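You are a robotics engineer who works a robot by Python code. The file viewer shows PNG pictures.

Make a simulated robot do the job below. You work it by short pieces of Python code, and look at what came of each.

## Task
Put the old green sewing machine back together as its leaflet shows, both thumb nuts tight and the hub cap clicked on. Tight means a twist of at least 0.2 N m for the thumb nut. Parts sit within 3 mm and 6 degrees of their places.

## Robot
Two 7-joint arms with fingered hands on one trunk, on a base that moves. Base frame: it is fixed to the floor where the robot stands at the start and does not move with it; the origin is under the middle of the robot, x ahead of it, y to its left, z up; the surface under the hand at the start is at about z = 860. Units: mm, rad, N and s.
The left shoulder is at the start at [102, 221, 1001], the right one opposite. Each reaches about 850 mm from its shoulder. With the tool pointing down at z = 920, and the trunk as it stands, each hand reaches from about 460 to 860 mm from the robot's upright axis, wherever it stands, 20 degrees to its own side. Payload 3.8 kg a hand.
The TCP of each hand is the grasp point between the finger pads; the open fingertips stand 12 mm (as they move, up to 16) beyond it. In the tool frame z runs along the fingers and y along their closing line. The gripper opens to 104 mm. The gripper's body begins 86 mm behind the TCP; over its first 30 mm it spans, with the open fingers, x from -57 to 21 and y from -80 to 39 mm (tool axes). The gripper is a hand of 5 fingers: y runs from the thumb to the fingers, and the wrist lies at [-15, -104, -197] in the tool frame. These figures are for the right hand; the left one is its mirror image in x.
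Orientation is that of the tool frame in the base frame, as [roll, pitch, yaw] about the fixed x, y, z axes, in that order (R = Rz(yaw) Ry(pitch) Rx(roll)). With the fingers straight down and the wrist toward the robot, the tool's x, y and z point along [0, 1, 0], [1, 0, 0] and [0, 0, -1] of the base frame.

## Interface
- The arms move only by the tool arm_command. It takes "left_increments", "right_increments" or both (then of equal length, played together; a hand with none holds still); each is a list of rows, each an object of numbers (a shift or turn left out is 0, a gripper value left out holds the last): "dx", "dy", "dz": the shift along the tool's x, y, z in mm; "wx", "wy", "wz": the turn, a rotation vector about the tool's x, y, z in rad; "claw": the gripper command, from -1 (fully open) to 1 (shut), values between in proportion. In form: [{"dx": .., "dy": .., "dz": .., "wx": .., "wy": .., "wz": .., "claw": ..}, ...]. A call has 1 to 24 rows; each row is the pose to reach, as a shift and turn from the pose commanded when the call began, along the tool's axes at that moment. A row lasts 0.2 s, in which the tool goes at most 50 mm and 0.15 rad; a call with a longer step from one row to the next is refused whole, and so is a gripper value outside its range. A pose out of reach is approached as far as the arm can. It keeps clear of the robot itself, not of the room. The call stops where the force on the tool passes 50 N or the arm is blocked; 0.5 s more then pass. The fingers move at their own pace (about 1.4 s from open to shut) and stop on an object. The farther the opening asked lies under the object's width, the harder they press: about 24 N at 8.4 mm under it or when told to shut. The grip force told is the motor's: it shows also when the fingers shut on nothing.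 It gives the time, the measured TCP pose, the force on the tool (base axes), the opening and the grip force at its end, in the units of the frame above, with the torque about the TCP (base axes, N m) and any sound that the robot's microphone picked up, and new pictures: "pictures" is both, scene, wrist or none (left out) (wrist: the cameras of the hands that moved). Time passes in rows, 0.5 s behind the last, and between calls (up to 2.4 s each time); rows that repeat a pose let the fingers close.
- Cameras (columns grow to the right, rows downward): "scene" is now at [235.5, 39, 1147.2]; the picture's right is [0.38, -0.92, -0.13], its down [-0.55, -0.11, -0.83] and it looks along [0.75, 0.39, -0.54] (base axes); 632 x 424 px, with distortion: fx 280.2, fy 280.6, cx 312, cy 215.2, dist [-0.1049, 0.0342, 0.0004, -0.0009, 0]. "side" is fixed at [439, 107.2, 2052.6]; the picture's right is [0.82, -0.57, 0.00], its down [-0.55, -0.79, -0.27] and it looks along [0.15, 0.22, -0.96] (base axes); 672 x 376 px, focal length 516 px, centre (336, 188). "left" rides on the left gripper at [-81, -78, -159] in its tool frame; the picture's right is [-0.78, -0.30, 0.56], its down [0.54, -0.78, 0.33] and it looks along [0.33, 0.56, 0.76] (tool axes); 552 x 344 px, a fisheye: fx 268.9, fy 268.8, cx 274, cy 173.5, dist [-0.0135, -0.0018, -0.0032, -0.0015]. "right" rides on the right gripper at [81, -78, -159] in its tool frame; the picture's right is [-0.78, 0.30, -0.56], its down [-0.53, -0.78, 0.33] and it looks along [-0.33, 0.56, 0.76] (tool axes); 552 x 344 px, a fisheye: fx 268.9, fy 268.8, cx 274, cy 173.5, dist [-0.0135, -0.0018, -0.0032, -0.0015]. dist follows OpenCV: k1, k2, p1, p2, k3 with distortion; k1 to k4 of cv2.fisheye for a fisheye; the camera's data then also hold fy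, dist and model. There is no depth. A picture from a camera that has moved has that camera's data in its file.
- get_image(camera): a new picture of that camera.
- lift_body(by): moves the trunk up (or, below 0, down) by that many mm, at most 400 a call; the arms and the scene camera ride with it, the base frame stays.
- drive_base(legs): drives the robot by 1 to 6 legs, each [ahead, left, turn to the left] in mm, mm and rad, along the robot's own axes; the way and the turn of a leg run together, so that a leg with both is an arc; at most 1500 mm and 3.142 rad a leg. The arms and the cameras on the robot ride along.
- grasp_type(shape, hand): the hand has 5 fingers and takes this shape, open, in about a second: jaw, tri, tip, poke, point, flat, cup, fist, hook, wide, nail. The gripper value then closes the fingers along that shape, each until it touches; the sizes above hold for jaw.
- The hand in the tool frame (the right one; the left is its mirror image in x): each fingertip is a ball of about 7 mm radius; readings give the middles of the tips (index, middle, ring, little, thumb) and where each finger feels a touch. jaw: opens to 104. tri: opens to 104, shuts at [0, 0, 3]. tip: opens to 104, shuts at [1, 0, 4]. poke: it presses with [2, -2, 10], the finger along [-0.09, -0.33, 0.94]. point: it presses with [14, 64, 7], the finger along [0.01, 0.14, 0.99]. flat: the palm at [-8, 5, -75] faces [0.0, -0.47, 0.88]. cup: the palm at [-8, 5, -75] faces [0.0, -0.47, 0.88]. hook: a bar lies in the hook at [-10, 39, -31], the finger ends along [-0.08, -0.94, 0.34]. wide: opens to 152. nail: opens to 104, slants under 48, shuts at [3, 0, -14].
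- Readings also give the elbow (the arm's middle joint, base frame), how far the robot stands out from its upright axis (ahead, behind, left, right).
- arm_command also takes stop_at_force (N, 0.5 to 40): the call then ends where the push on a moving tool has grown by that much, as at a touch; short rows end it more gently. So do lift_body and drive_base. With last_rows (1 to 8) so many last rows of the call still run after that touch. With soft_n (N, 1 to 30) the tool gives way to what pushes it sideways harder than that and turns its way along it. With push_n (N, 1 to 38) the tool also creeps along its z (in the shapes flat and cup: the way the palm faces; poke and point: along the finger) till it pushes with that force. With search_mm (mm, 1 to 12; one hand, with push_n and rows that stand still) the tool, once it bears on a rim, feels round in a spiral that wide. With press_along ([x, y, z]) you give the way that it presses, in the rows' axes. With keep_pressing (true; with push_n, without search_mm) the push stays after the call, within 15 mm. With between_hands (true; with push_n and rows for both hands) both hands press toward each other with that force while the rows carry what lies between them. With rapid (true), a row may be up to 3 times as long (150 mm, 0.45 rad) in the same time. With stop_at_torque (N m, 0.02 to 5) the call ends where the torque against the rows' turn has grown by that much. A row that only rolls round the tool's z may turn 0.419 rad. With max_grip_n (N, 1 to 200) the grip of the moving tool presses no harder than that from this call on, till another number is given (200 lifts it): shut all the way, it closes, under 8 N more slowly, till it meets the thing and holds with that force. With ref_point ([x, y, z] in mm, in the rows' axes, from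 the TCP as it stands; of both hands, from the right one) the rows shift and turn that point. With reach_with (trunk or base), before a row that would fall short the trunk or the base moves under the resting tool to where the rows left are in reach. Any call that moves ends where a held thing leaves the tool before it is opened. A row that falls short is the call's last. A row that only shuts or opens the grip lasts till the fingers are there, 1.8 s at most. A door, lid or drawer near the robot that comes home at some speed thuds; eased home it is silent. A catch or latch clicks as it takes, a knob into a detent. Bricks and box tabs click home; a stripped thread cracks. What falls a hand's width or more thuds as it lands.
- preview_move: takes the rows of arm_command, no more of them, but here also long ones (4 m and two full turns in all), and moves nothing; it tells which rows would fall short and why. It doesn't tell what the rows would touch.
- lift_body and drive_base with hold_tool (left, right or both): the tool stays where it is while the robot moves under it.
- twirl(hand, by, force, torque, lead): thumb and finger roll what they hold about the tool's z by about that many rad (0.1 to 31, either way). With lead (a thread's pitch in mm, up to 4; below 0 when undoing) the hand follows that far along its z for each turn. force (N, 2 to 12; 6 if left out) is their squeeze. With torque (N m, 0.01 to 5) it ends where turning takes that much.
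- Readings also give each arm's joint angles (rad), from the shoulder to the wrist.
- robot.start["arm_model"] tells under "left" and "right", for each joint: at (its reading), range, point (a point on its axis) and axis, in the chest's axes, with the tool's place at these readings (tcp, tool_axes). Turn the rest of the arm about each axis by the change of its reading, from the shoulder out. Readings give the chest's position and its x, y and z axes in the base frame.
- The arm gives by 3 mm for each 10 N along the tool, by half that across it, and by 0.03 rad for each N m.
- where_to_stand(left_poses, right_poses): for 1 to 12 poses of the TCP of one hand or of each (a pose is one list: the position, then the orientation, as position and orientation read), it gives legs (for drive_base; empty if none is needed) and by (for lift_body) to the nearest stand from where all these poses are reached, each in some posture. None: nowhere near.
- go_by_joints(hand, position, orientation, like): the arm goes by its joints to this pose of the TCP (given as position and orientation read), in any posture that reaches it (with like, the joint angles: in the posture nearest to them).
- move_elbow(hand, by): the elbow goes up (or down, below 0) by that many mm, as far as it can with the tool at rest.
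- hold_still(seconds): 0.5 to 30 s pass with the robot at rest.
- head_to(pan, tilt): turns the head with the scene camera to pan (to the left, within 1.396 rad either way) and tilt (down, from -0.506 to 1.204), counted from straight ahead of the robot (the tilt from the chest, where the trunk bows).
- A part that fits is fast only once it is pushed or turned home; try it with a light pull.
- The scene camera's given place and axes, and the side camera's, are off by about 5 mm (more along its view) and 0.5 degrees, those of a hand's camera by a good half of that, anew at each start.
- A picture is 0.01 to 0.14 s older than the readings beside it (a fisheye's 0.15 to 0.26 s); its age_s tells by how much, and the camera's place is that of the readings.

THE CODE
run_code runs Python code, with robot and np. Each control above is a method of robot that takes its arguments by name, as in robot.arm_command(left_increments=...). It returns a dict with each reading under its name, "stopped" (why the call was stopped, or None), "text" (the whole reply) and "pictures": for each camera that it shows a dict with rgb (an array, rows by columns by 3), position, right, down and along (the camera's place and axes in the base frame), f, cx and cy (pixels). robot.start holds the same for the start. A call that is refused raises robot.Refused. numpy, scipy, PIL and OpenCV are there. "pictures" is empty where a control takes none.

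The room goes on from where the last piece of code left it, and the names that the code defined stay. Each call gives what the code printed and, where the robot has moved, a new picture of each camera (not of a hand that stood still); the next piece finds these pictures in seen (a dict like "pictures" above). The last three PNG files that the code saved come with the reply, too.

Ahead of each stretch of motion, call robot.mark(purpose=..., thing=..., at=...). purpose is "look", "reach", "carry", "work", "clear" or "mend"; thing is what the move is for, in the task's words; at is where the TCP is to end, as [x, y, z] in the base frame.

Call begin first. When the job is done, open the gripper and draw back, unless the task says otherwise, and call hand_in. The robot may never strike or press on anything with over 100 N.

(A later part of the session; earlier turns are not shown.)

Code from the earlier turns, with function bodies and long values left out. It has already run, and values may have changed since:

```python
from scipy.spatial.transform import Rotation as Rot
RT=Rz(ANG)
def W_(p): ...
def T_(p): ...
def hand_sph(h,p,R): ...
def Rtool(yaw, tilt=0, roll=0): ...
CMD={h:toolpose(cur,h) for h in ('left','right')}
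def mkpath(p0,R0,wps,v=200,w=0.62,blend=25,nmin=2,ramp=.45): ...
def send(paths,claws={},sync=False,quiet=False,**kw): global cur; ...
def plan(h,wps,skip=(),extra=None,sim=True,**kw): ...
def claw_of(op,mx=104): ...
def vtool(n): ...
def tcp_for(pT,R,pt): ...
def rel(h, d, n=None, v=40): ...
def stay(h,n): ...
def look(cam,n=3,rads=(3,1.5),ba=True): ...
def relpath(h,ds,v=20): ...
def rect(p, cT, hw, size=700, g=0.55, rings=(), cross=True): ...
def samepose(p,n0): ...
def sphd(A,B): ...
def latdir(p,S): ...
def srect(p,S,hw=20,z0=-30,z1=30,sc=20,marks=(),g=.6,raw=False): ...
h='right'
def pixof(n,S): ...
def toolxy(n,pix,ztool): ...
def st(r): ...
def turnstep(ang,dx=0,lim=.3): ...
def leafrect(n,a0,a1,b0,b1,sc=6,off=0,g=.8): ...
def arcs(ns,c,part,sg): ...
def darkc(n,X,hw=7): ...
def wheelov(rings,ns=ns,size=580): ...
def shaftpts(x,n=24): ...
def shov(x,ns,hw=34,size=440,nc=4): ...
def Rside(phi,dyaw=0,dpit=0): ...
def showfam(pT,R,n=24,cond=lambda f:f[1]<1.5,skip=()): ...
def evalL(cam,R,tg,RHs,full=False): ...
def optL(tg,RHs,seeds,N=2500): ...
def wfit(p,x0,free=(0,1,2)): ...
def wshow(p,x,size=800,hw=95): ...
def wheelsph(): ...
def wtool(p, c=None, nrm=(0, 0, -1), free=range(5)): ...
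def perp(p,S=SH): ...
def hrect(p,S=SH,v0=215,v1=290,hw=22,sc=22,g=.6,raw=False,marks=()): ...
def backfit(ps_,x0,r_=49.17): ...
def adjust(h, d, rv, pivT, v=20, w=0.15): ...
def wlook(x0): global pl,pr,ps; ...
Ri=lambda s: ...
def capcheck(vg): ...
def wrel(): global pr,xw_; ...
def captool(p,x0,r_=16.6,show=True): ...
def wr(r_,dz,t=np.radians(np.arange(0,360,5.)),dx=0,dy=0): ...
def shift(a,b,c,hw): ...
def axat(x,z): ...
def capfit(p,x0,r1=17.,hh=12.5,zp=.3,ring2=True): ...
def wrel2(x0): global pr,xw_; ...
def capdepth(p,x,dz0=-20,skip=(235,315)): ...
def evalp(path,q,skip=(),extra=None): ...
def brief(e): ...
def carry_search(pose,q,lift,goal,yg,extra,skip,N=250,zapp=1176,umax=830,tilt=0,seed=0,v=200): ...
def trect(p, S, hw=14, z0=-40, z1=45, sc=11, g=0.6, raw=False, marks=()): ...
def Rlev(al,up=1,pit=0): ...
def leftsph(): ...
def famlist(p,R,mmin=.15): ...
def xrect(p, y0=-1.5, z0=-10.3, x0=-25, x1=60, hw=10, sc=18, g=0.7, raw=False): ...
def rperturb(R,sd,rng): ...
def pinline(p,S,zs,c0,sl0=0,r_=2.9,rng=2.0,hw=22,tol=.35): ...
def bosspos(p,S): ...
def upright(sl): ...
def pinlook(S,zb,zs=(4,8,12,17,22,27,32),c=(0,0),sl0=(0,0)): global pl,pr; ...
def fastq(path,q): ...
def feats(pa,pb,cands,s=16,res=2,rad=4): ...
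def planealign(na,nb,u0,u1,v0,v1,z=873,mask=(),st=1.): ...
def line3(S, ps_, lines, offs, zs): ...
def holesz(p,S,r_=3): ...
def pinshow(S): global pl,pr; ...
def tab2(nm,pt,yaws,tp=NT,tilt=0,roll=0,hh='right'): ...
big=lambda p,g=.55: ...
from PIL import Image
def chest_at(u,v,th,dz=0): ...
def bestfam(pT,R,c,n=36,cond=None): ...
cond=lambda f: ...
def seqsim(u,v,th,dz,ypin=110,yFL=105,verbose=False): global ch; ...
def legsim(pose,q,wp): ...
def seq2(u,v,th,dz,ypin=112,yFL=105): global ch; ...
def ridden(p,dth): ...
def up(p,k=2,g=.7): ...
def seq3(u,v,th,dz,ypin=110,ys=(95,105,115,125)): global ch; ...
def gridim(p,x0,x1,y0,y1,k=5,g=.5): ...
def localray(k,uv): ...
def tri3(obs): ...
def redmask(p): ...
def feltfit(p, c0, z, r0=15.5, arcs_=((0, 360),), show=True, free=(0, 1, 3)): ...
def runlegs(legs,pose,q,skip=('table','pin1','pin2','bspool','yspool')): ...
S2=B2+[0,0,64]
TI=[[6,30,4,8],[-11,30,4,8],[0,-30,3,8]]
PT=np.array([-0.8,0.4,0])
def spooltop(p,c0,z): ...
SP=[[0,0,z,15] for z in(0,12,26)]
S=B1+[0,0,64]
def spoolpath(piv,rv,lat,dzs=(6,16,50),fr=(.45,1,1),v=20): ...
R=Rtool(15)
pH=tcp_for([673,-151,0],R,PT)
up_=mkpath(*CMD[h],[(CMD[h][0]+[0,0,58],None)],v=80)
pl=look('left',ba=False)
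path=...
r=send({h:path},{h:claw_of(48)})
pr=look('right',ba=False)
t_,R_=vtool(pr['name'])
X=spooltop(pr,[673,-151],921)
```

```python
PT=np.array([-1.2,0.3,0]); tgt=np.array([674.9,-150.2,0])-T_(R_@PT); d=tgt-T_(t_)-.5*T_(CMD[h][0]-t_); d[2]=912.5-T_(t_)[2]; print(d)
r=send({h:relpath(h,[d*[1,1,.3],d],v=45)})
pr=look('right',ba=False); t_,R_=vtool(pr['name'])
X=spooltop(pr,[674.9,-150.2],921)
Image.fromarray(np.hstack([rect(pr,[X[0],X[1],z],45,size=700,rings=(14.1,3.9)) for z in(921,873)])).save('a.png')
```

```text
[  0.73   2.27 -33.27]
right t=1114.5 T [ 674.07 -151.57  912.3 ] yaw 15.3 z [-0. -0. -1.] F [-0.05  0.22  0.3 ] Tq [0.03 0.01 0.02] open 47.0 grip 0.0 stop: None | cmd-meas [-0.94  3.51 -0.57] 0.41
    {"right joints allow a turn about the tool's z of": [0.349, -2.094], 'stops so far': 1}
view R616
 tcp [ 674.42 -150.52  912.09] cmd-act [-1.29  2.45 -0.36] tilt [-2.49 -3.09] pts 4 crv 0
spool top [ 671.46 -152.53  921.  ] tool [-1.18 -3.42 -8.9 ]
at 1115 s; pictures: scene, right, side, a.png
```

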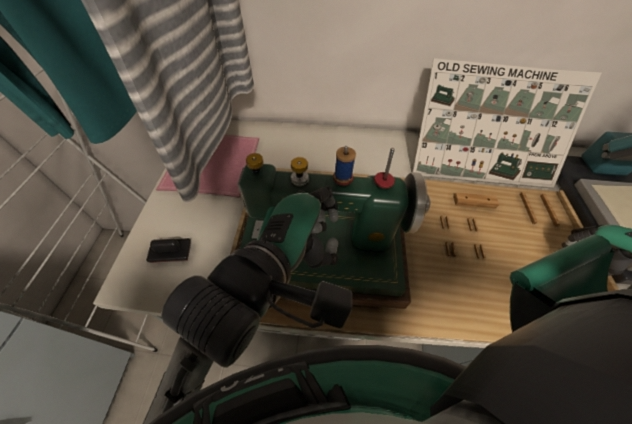

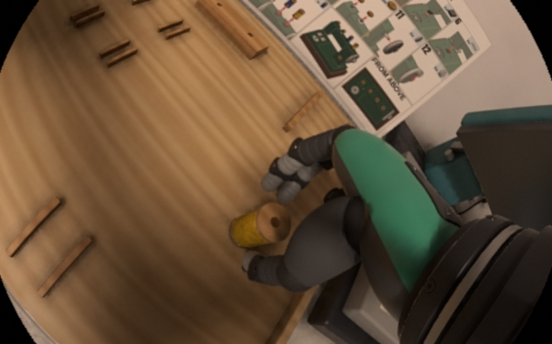

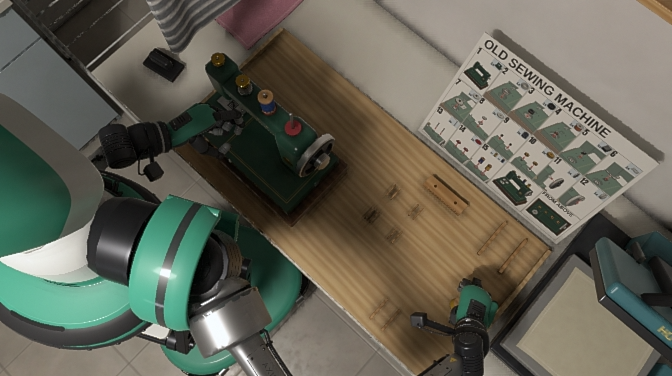

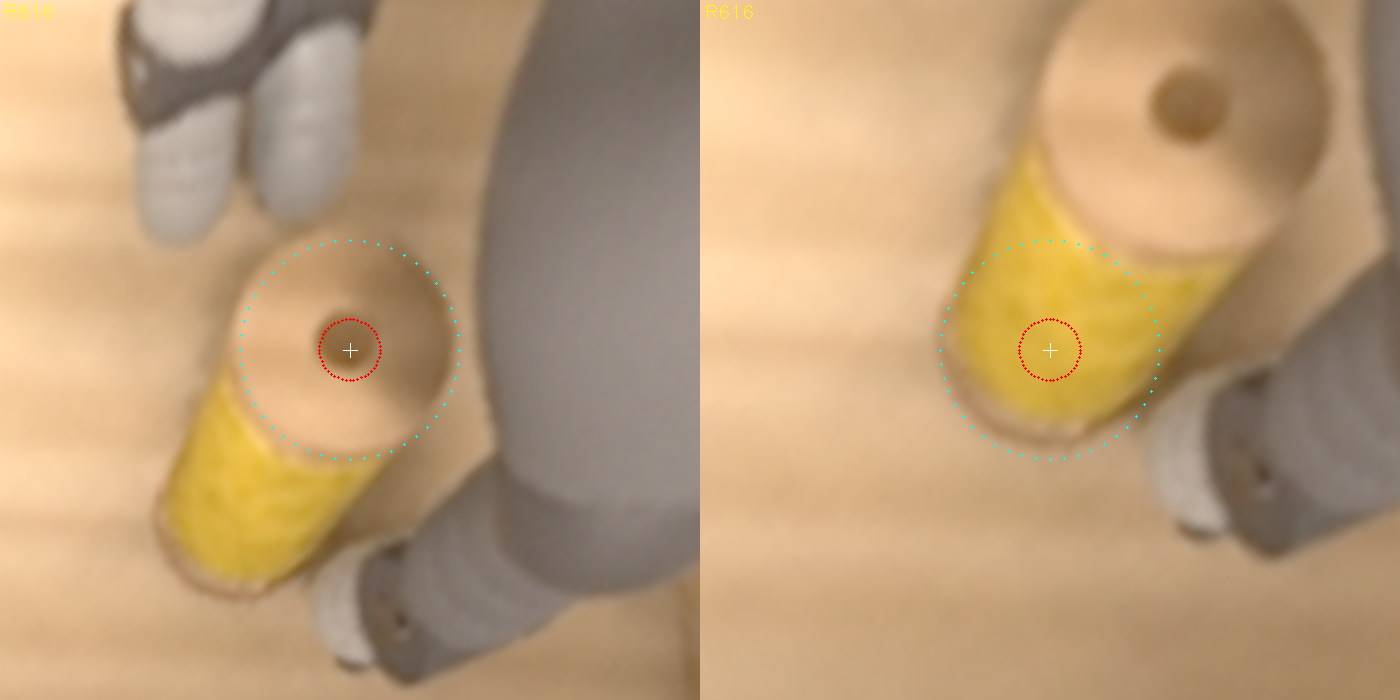

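```python
r=send({h:stay(h,4)},{h:1.0},max_grip_n=7); print(r['right_fingertips'])
if r.get('right_touch') and sum(t is not None for t in r['right_touch'])>=3:
    robot.mark(purpose='carry',thing='yellow spool to the right spool pin',at=W_([679,327,1152]).round().tolist())
    r=send({h:relpath(h,[[0,0,30]],v=60)})
pr=look('right',ba=False); t_,R_=vtool(pr['name']); zt=T_(t_)[2]+8
Image.fromarray(np.hstack([rect(pr,[T_(t_)[0],T_(t_)[1]-1,z],45,size=600,rings=(14.1,3.9)) for z in(zt,zt-47.5)])).save('a.png')
```

```text
right t=1116.6 T [ 673.97 -151.55  912.5 ] yaw 15.4 z [-0. -0. -1.] F [ 0.66 -0.25 -0.6 ] Tq [-0.   -0.01  0.03] open 20.2 grip 5.5 stop: None | cmd-meas [-0.84  3.49 -0.77] 0.46
    {'left_mean force': [-0.09, -0.13, 0.11], 'right_mean force': [0.01, -0.09, 0.01], 'right_touch': [[6.3, 8.3, 4.2], [-7.3, 10.2, 4.5], None, None, [-0.6, -15.4, 3.1]], "right joints allow a turn about the tool's z of": [0.349, -2.094], 'stops so far': 1}
[[8.5, 11.9, 4.7], [-8.6, 16.0, 4.0], [-25.0, -6.8, -61.5], [-35.9, -6.9, -67.2], [0.1, -21.2, 2.7]]
right t=1117.9 T [ 674.31 -150.09  942.9 ] yaw 15.4 z [-0. -0. -1.] F [-0.59  0.13  0.  ] Tq [-0.06 -0.05  0.  ] open 19.5 grip 6.8 stop: None | cmd-meas [-1.17  2.02 -1.17] 0.46
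    {'right_touch': [[5.5, 7.5, 4.4], [-8.4, 10.8, 3.5], None, None, [-1.1, -15.7, 2.9]], "right joints allow a turn about the tool's z of": [0.349, -2.094], 'stops so far': 1}
view R617
 tcp [ 673.97 -150.24  943.04] cmd-act [-0.84  2.17 -1.31] tilt [-2.74 -2.96] pts 5 crv 0
at 1118 s; pictures: scene, right, side, a.png
```

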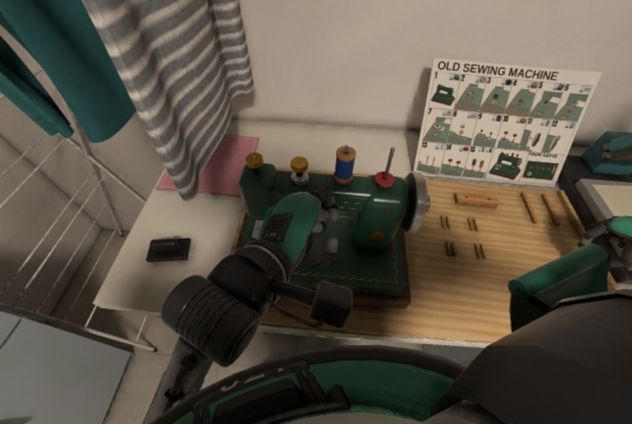

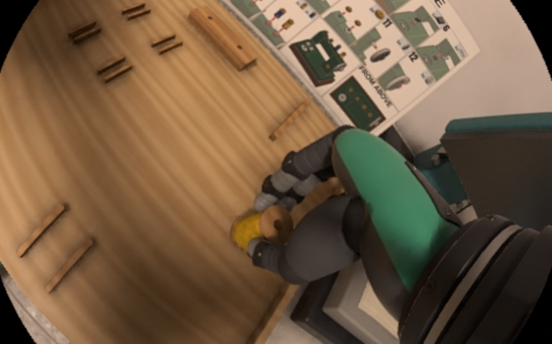

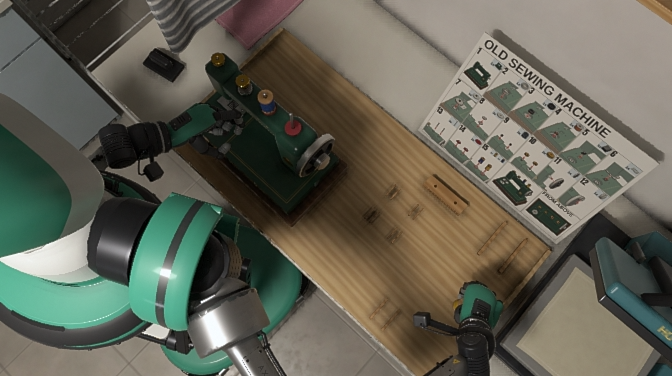

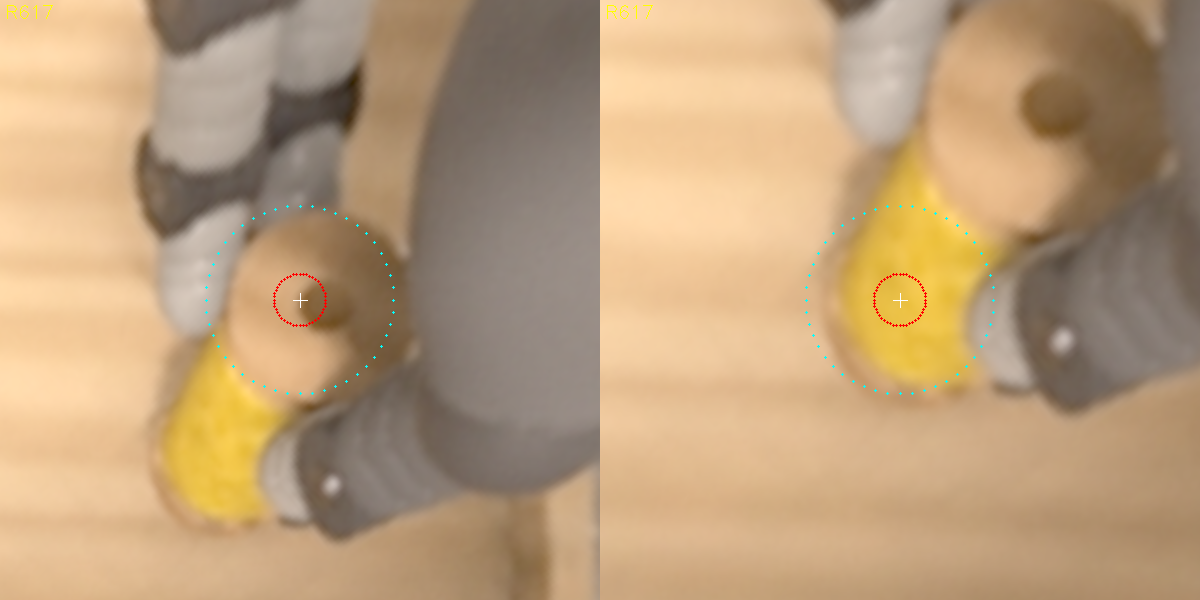

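```python
robot.mark(purpose='mend',thing='yellow spool, off centre in the fingers',at=(CMD[h][0]-[0,0,30]).round().tolist())
r=send({h:rel(h,[0,0,-24],n=3)})
r=send({h:rel(h,[0,0,-9],n=4)},stop_at_force=2.2)
r=send({h:stay(h,2)},{h:claw_of(40)})
pr=look('right',ba=False); t_,R_=vtool(pr['name']); print(r['right_fingertips'])
Image.fromarray(np.hstack([rect(pr,[673,-154,z],36,size=700,rings=(14.1,3.9)) for z in(920.5,873)])).save('a.png')
```

```text
right t=1118.9 T [ 675.4  -150.24  918.3 ] yaw 15.4 z [-0. -0. -1.] F [-0.43 -0.52 -0.3 ] Tq [ 0.01 -0.    0.02] open 19.2 grip 7.6 stop: None | cmd-meas [-2.27  2.17 -0.57] 0.46
    {'right_touch': [[6.8, 8.1, 3.9], [-7.6, 11.1, 4.0], None, None, [-1.0, -15.0, 2.9]], "right joints allow a turn about the tool's z of": [0.349, -2.094], 'stops so far': 1}
right t=1120.4 T [ 674.53 -149.11  913.3 ] yaw 15.4 z [-0. -0. -1.] F [-0.01  0.41  0.7 ] Tq [ 0.03 -0.02  0.02] open 19.3 grip 7.0 stop: stopped in row 4 (right hand): the force on the tool changed by as much as was asked; the commanded pose now lies on the row's line, as far along as the tool got | cmd-meas [-1.39  1.05 -4.57] 0.46
    {'right_touch': [[6.0, 7.1, 4.6], [-7.7, 11.7, 4.1], None, None, [-1.4, -15.0, 3.2]], "right joints allow a turn about the tool's z of": [0.349, -2.094], 'stops so far': 1, 'stopped in row 4 (right hand)': "the force on the tool changed by as much as was asked; the commanded pose now lies on the row's line, as far along as the tool got"}
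right t=1122.1 T [ 674.31 -149.17  913.  ] yaw 15.4 z [-0. -0. -1.] F [-0.61 -0.89 -0.2 ] Tq [-0.02  0.07  0.  ] open 40.1 grip 0.1 stop: None | cmd-meas [0.22 0.05 0.3 ] 0.0
    {'left_mean force': [-0.16, -0.18, 0.09], 'right_mean force': [-0.07, -0.35, -0.07], "right joints allow a turn about the tool's z of": [0.349, -2.094], 'stops so far': 1}
view R618
 tcp [ 675.13 -149.46  912.92] cmd-act [-0.61  0.35  0.38] tilt [-2.65 -3.09] pts 4 crv 0
[[8.7, 27.6, 3.9], [-8.9, 27.9, 4.4], [-25.4, -7.0, -54.7], [-36.2, -8.3, -62.2], [0.1, -27.7, 3.3]]
at 1122 s; pictures: scene, right, side, a.png
```

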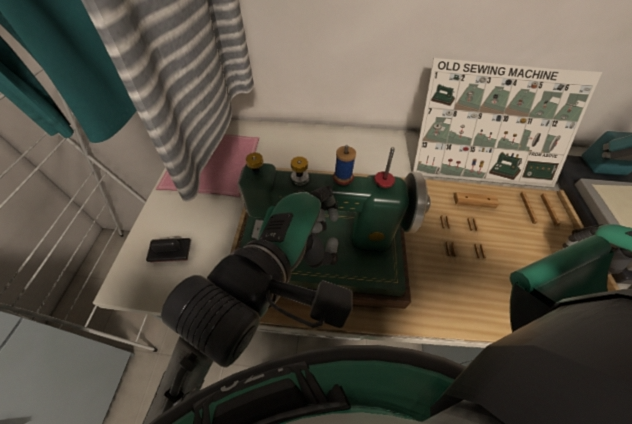

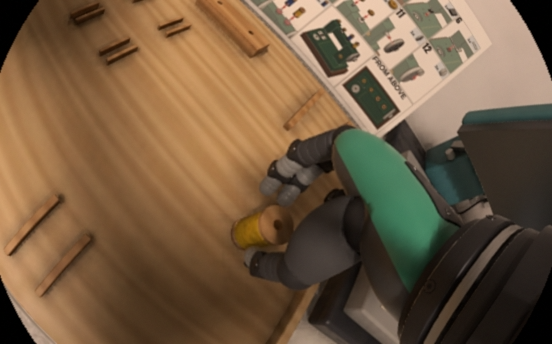

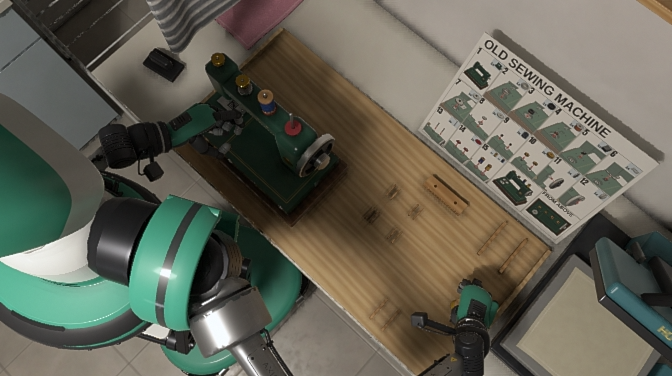

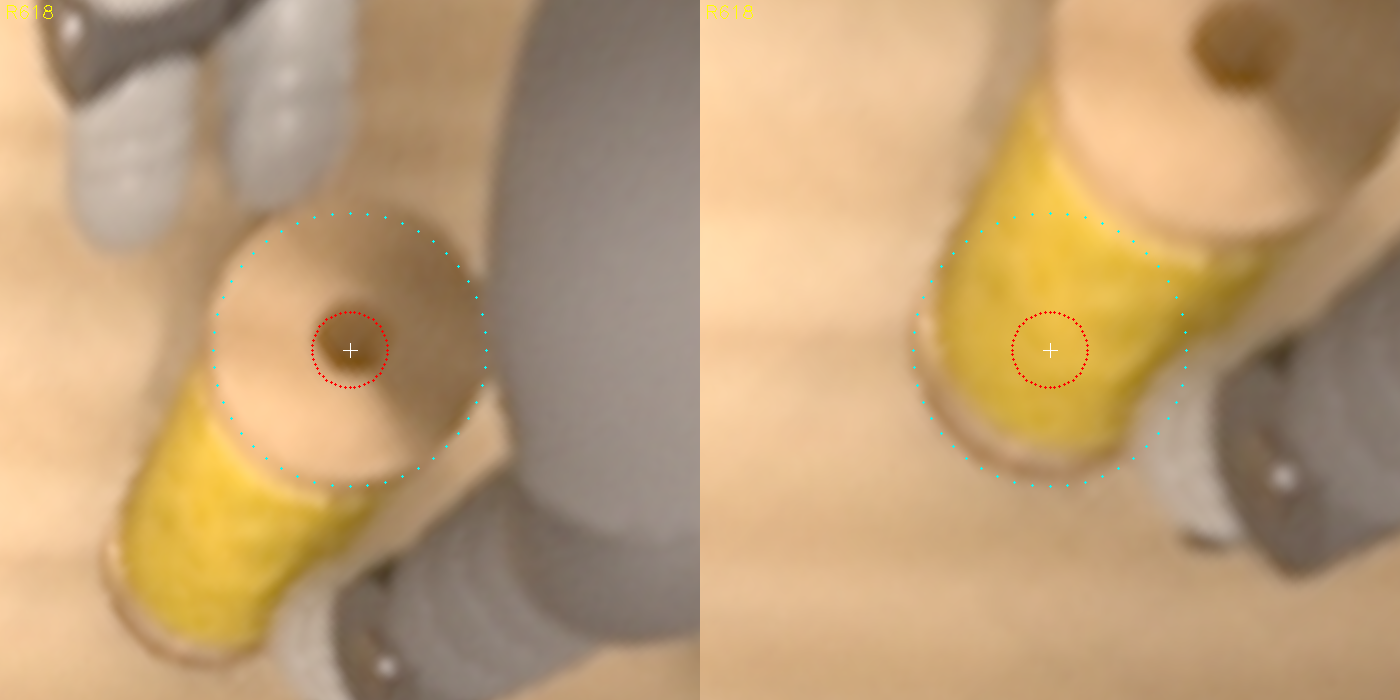

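```python
r=send({h:relpath(h,[[-1.7,-4.7,-0.5]],v=16)})
pr=look('right',ba=False); t_,R_=vtool(pr['name'])
c=T_(t_+R_@np.array([-0.3,0.8,0]))
Image.fromarray(np.hstack([rect(pr,[c[0],c[1],z],36,size=700,rings=(14.1,3.9)) for z in(920.5,873)])).save('a.png')
```

```text
right t=1123.0 T [ 674.26 -153.46  911.7 ] yaw 15.4 z [-0. -0. -1.] F [-0.13  0.34 -0.4 ] Tq [-0.01 -0.01  0.  ] open 40.1 grip 0.0 stop: None | cmd-meas [-1.43 -0.35  1.1 ] 0.0
    {"right joints allow a turn about the tool's z of": [0.349, -2.094], 'stops so far': 1}
view R619
 tcp [ 672.89 -154.06  911.48] cmd-act [-0.07  0.25  1.32] tilt [-3.03 -3.08] pts 4 crv 0
at 1123 s; pictures: scene, right, side, a.png
```

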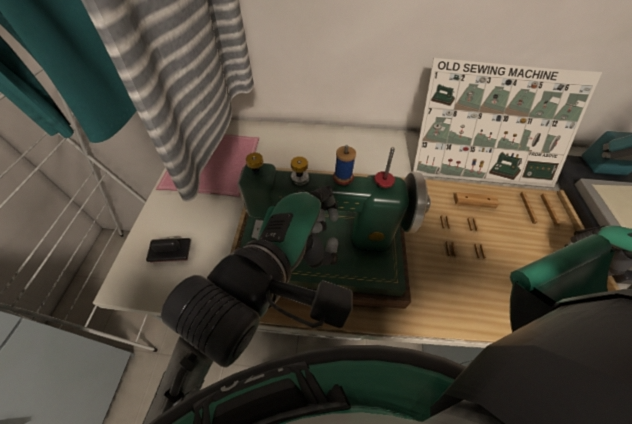

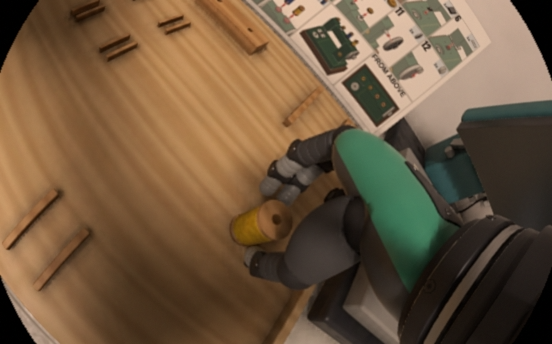

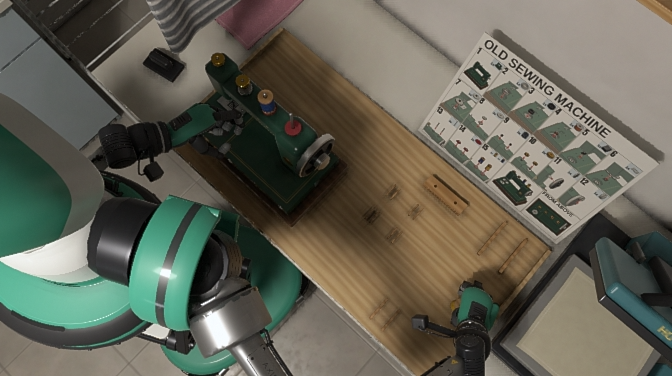

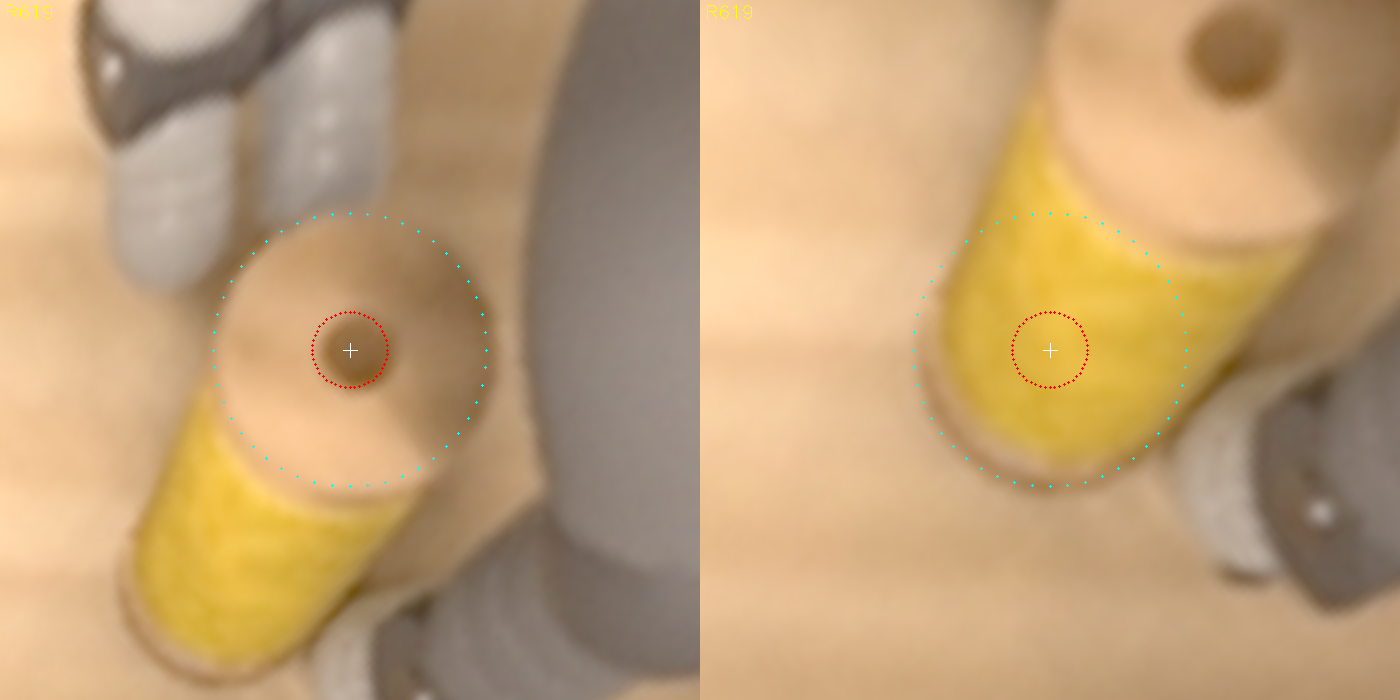

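```python
r=send({h:stay(h,4)},{h:1.0},max_grip_n=6); print(r['right_fingertips'])
if r.get('right_touch') and sum(t is not None for t in r['right_touch'])>=3:
    robot.mark(purpose='carry',thing='yellow spool to the right spool pin',at=W_([679,327,1152]).round().tolist())
    r=send({h:relpath(h,[[0,0,30]],v=60)}); print(r['right_fingertips'])
pr=look('right',ba=False); t_,R_=vtool(pr['name']); zt=T_(t_)[2]+9
c=T_(t_+R_@np.array([-0.8,0.3,0]))
Image.fromarray(np.hstack([rect(pr,[c[0],c[1],z],45,size=600,rings=(14.1,3.9)) for z in(zt,zt-47.5)])).save('a.png')
```

```text
right t=1124.9 T [ 674.26 -153.46  912.  ] yaw 15.4 z [-0. -0. -1.] F [-0.57  0.64  0.6 ] Tq [-0.06  0.04  0.03] open 19.4 grip 4.6 stop: None | cmd-meas [-1.43 -0.35  0.8 ] 0.0
    {'left_mean force': [0.1, 0.05, -0.13], 'right_mean force': [0.04, -0.01, 0.17], 'right_touch': [[6.3, 10.2, 4.1], [-8.4, 11.6, 3.4], None, None, [-0.4, -15.6, 2.7]], "right joints allow a turn about the tool's z of": [0.349, -2.094], 'stops so far': 1}
[[9.2, 14.6, 4.1], [-8.9, 15.9, 4.0], [-24.4, -7.1, -61.6], [-36.5, -7.8, -66.6], [0.1, -21.5, 2.6]]
right t=1126.2 T [ 672.09 -154.41  941.5 ] yaw 15.3 z [-0. -0. -1.] F [ 0.13 -0.34  0.1 ] Tq [-0.01 -0.01 -0.01] open 18.5 grip 6.4 stop: None | cmd-meas [0.73 0.59 1.3 ] 0.06
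    {'right_touch': [[5.8, 9.7, 3.2], [-6.3, 10.8, 3.6], None, None, [-0.7, -15.5, 3.2]], "right joints allow a turn about the tool's z of": [0.349, -2.094], 'stops so far': 1}
[[9.2, 14.6, 4.1], [-7.5, 15.2, 3.8], [-24.6, -5.1, -64.7], [-36.9, -6.2, -71.0], [0.1, -21.5, 2.6]]
view R620
 tcp [ 672.94 -154.01  941.75] cmd-act [-0.12  0.19  1.05] tilt [-2.48 -3.59] pts 5 crv 0
at 1126 s; pictures: scene, right, side, a.png
```

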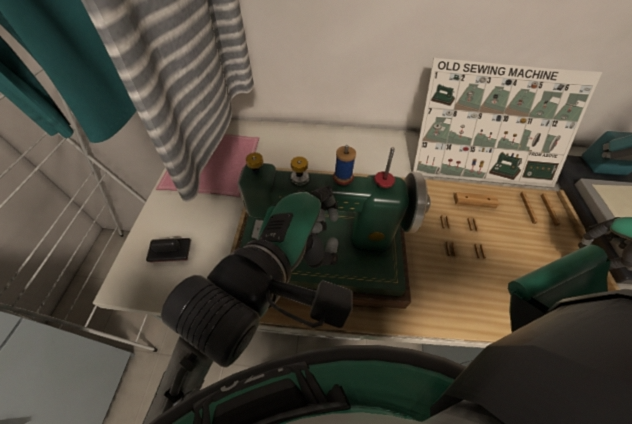

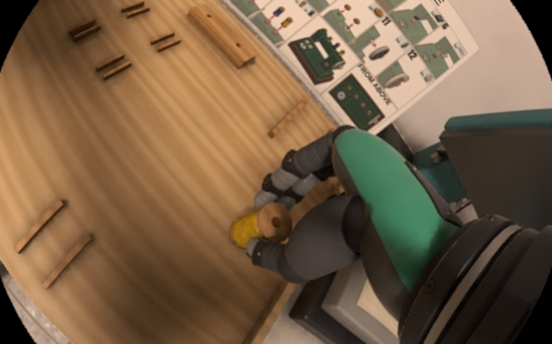

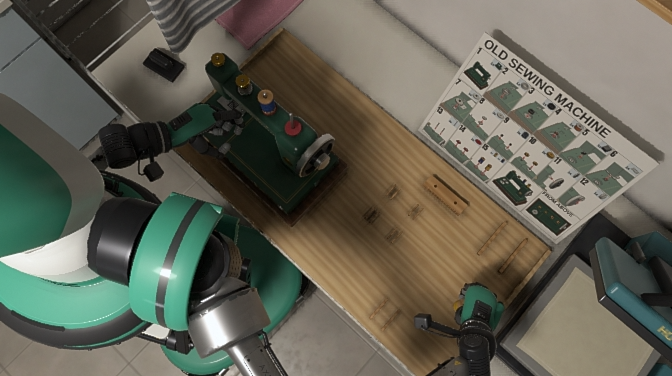

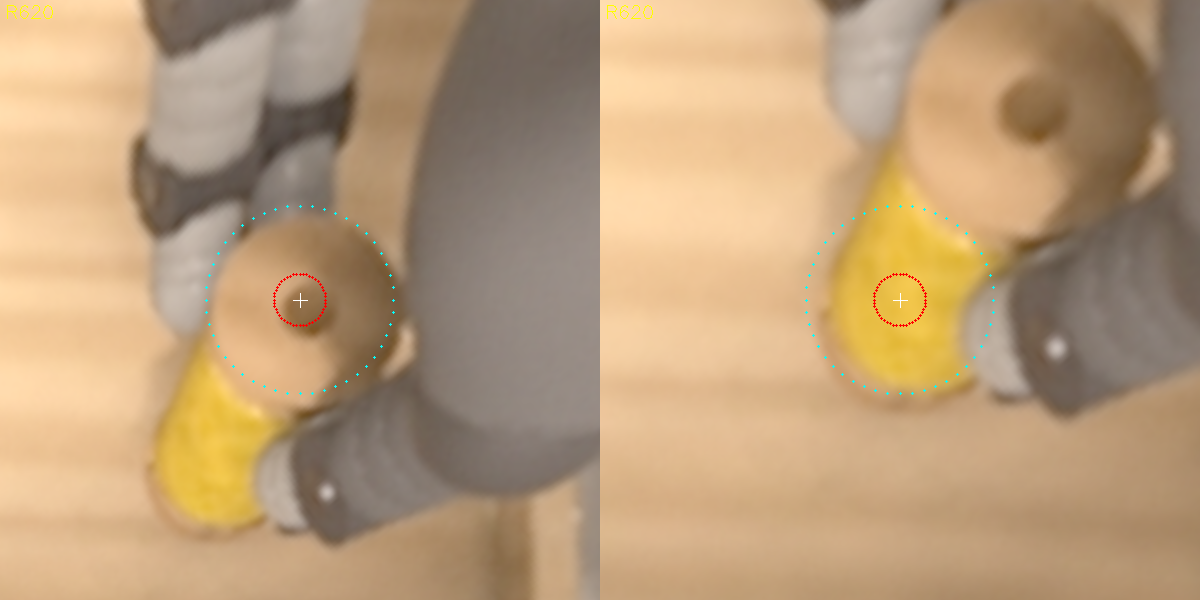

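```python
ev=np.array([.93,.37,0]); rvY=np.array([3,-7.4,0]); QY=RT@Rot.from_rotvec(np.radians(rvY)).as_matrix()@RT.T; R=QY@Rtool(108)
g=tcp_for(np.array([682,328.6,1172.5+9])-1.2*ev,R,[-1.5,-2,38.7]); print(g)
path=plan(h,[([676,-148,990],Rtool(17)),([760,40,1090],Rtool(60)),([765,215,1215],Rtool(98,-3)),(g+[25,-12,22],R),(g,R)],skip=('table','pin2','yspool'),extra=SP,v=190,blend=30)
print(sphd(hand_sph(h,*path[-1]),leftsph()))
```

```text
[ 673.87  327.58 1219.64]
 sim right rows 20 ik True hand (47.8, 'pin1', 30, 19) arm (151.9, 'lid', 11, 5) jmargin 0.16 elbow [ 529.  -49. 1331.] q [ 1.61  1.63 -1.28  2.27 -0.99  1.26  2.31]
 preview: every row is in reach
108.94973311021164
at 1126 s; pictures: scene, side
```

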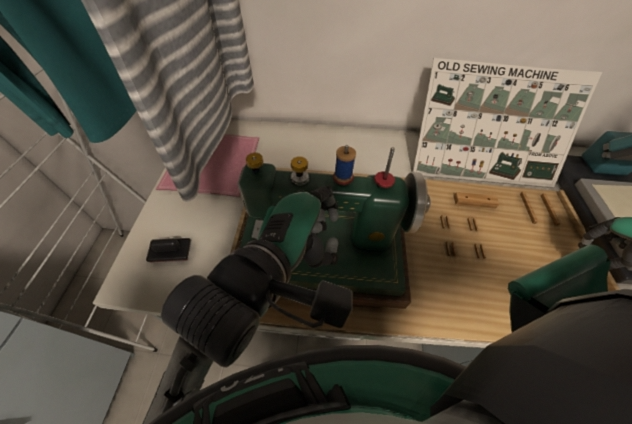

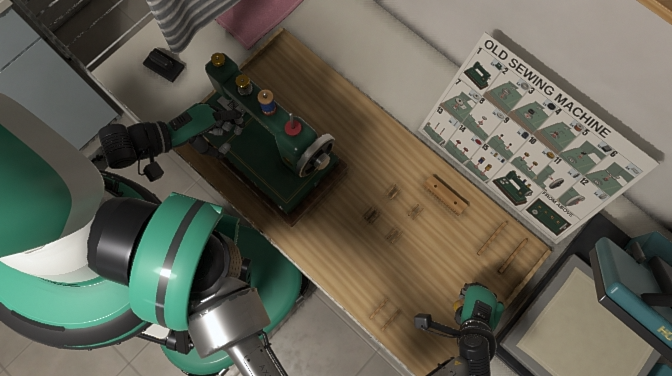

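```python
r=send({h:path}); print(r.get('heard'),r['right_joint angles'])
pr=look('right',ba=False); pl=look('left',ba=False); samepose(pl,'L568'); S=S2
Image.fromarray(np.hstack([srect(pl,S,24,-66,62,8),srect(pr,S,24,-48,80,8),srect(pr,S,24,-100,28,8)])).save('a.png'); print(latdir(pl,S),latdir(pr,S))
```

```text
right t=1130.6 T [ 675.49  326.6  1221.9 ] yaw 107.7 z [ 0.13  0.05 -0.99] F [ 0.13  0.59 -0.2 ] Tq [ 0.    0.01 -0.01] open 19.0 grip 5.9 stop: None | cmd-meas [-1.62  0.97 -2.26] 0.43
    {'right_touch': [[6.0, 7.6, 4.1], [-7.4, 11.2, 4.2], None, None, [-0.7, -15.4, 2.9]], "right joints allow a turn about the tool's z of": [0.524, -3.665], 'stops so far': 1}
None [1.555, 1.639, -1.215, 2.267, -0.984, 1.258, 2.309]
view R621
 tcp [ 675.08  326.63 1220.88] cmd-act [-1.21  0.95 -1.25] tilt [132.88  53.64] pts 0 crv 0
view L622
 tcp [ 588.22  399.87 1087.88] cmd-act [ 1.5  -0.48  0.42] tilt [ 366.31 -498.33] pts 12 crv 0
[-0.32 -0.95  0.  ] [ 0.82 -0.58  0.  ]
at 1131 s; pictures: scene, right, side, a.png
```

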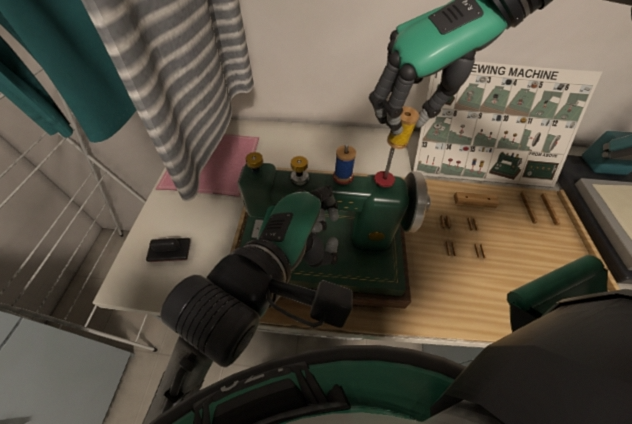

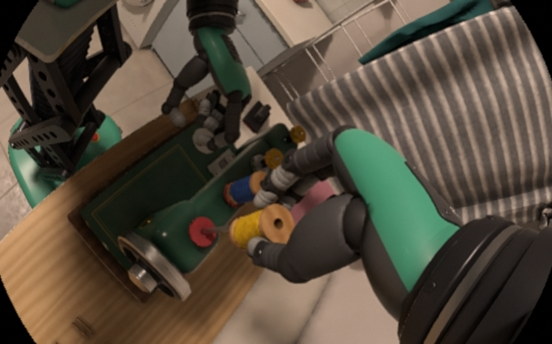

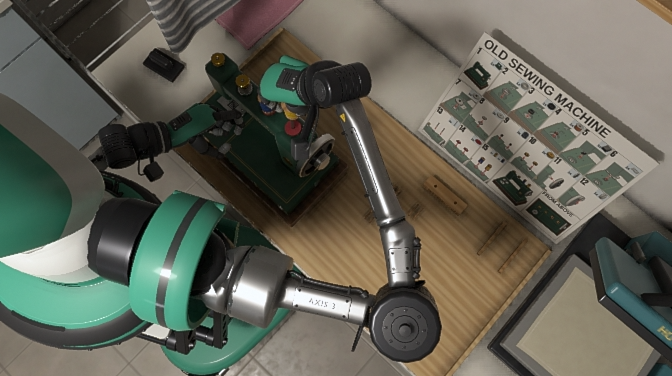

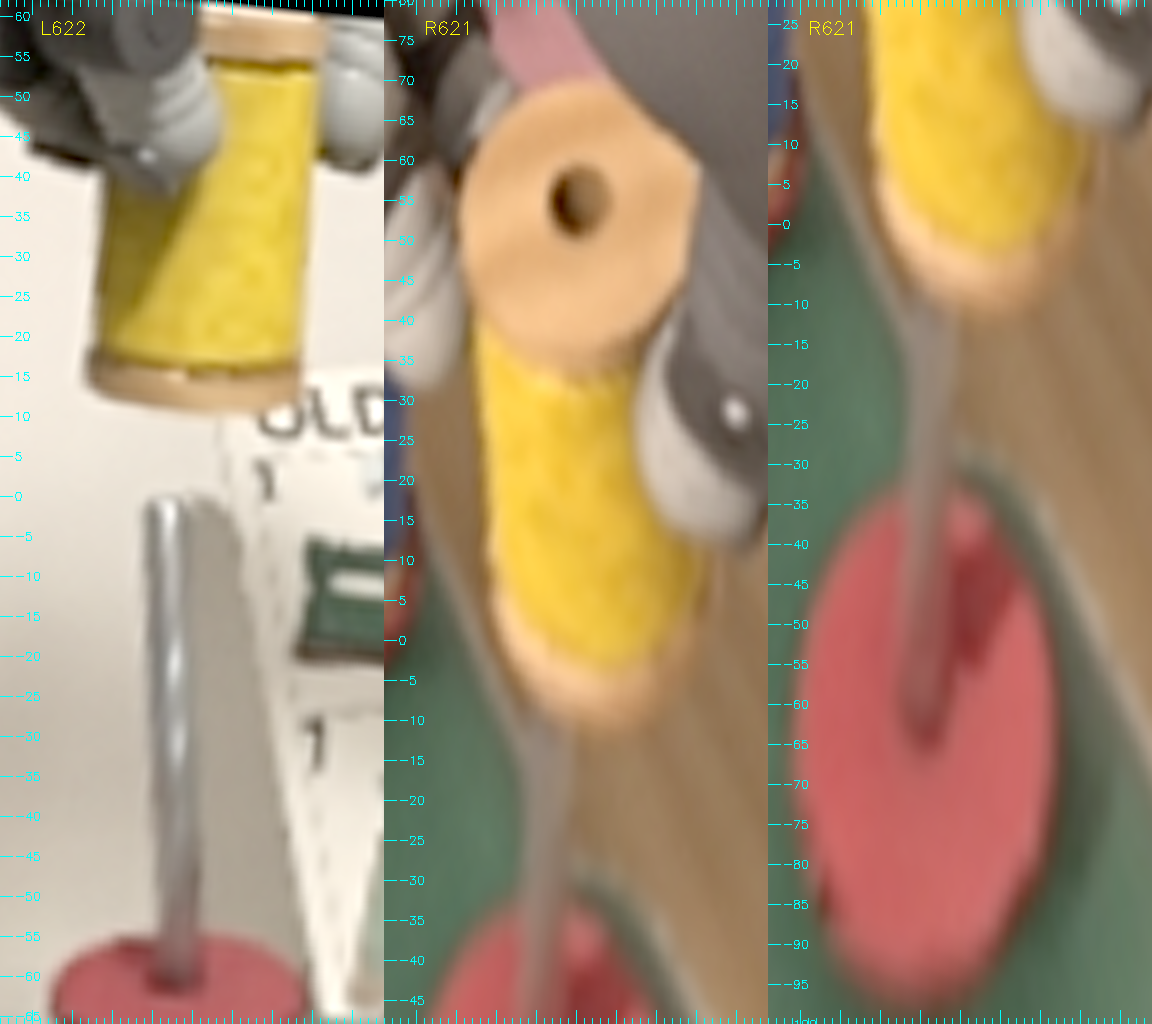

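```python
r=send({h:relpath(h,[[-4.8,4.1,-10]],v=20)})
pr=look('right',ba=False); pl=look('left',ba=False); samepose(pl,'L568')
Image.fromarray(np.hstack([srect(pl,S,24,-25,30,16),srect(pr,S,24,-62,48,8)])).save('a.png'); print(latdir(pr,S))
```

```text
right t=1131.6 T [ 669.98  331.24 1210.3 ] yaw 107.7 z [ 0.13  0.05 -0.99] F [-0.31 -0.03 -1.1 ] Tq [-0.02  0.02  0.04] open 19.0 grip 6.0 stop: None | cmd-meas [-0.91  0.44 -0.66] 0.43
    {'right_touch': [[6.4, 7.7, 3.9], [-7.5, 11.0, 4.6], None, None, [-1.4, -16.0, 3.0]], "right joints allow a turn about the tool's z of": [0.524, -3.491], 'stops so far': 1}
view R623
 tcp [ 669.87  331.28 1209.22] cmd-act [-0.8   0.4   0.42] tilt [132.29  54.41] pts 2 crv 0
view L624
 tcp [ 588.27  400.1  1087.87] cmd-act [ 1.45 -0.7   0.43] tilt [ 366.72 -497.84] pts 12 crv 4
[ 0.79 -0.62  0.  ]
at 1132 s; pictures: scene, right, side, a.png
```

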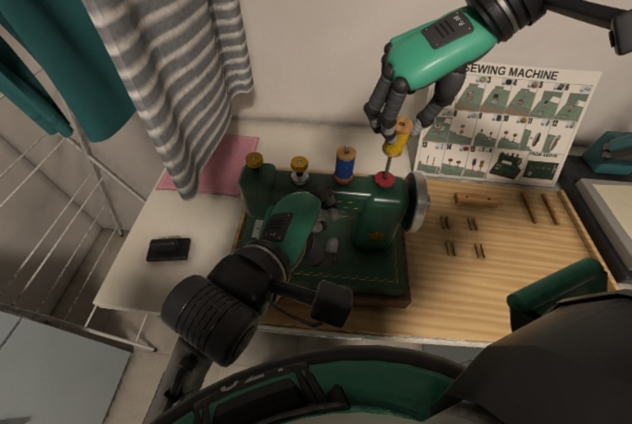

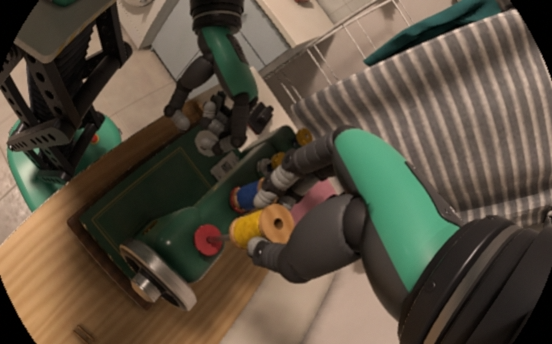

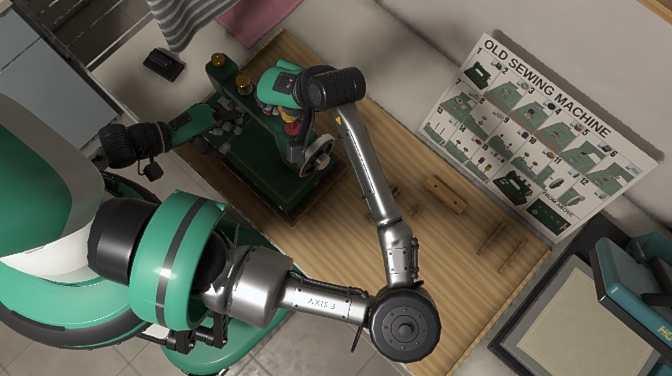

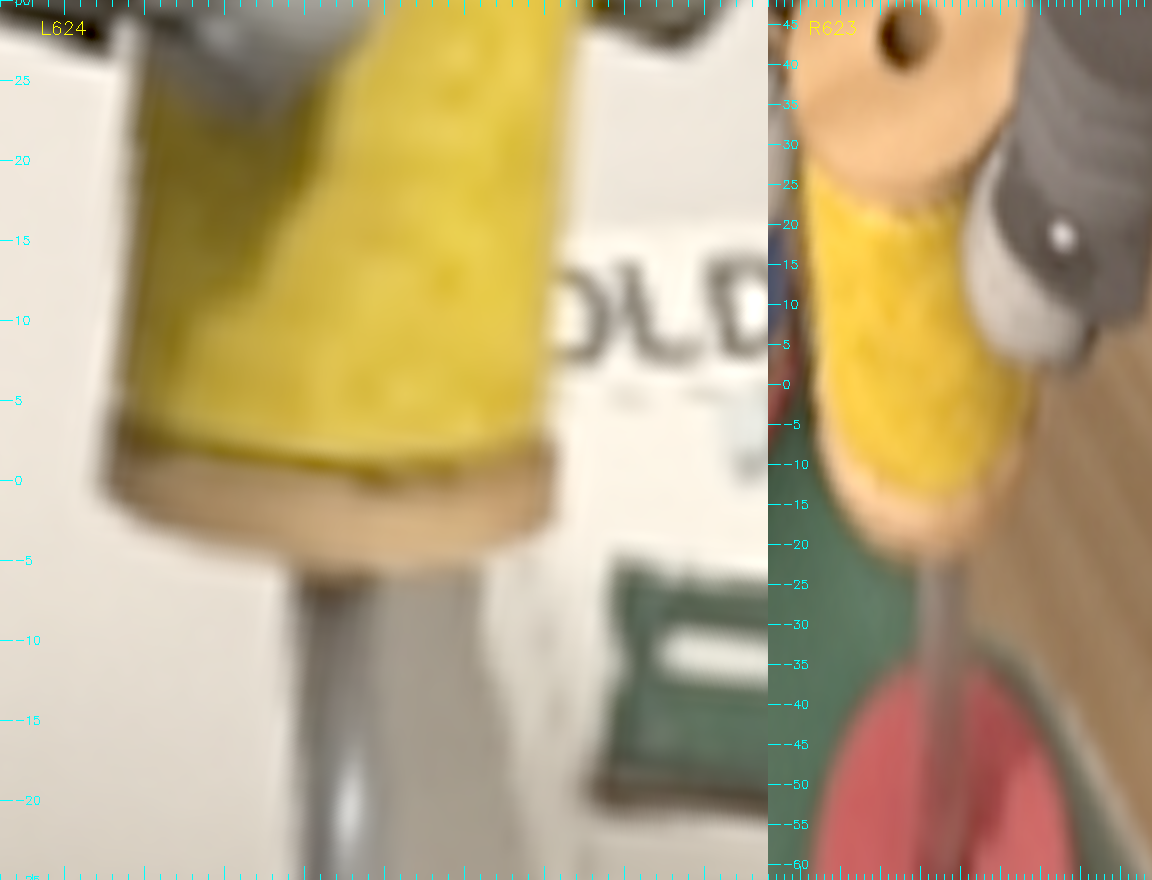

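```python
sw=[(CMD[h][0]+W_([a,b,0]),CMD[h][1]) for a,b in ((0.6,-0.6),(1.3,-1.1),(2.0,-1.3),(2.7,-1.3),(3.4,-1.2),(4.0,-1.0),(4.0,-1.0),(4.0,-1.0))]
r=send({h:sw},push_n=1.5,sync=True)
pr=look('right',ba=False); pl=look('left',ba=False); samepose(pl,'L568')
Image.fromarray(np.hstack([srect(pl,S,24,-66,52,8),srect(pr,S,24,-70,48,8)])).save('a.png'); print(latdir(pr,S))
```

```text
right t=1133.7 T [ 676.12  329.85 1205.4 ] yaw 107.7 z [ 0.13  0.05 -0.99] F [-0.47  0.62  0.7 ] Tq [ 0.01  0.05 -0.01] open 18.7 grip 5.8 stop: None | cmd-meas [-3.06  0.83  4.24] 0.43
    {'left_mean force': [0.2, -0.29, -0.3], 'right_mean force': [0.24, 0.14, -0.23], 'right_touch': [[5.9, 8.9, 3.5], [-8.2, 11.7, 4.0], None, None, [-0.7, -14.8, 2.9]], "right joints allow a turn about the tool's z of": [0.524, -3.665], 'stops so far': 1}
view R625
 tcp [ 674.6   330.79 1205.11] cmd-act [ 1.53 -0.94  0.29] tilt [131.62  55.12] pts 2 crv 0
view L626
 tcp [ 588.36  400.13 1087.86] cmd-act [ 1.36 -0.73  0.44] tilt [ 366.68 -497.86] pts 12 crv 2
[ 0.81 -0.59  0.  ]
at 1134 s; pictures: scene, right, side, a.png
```

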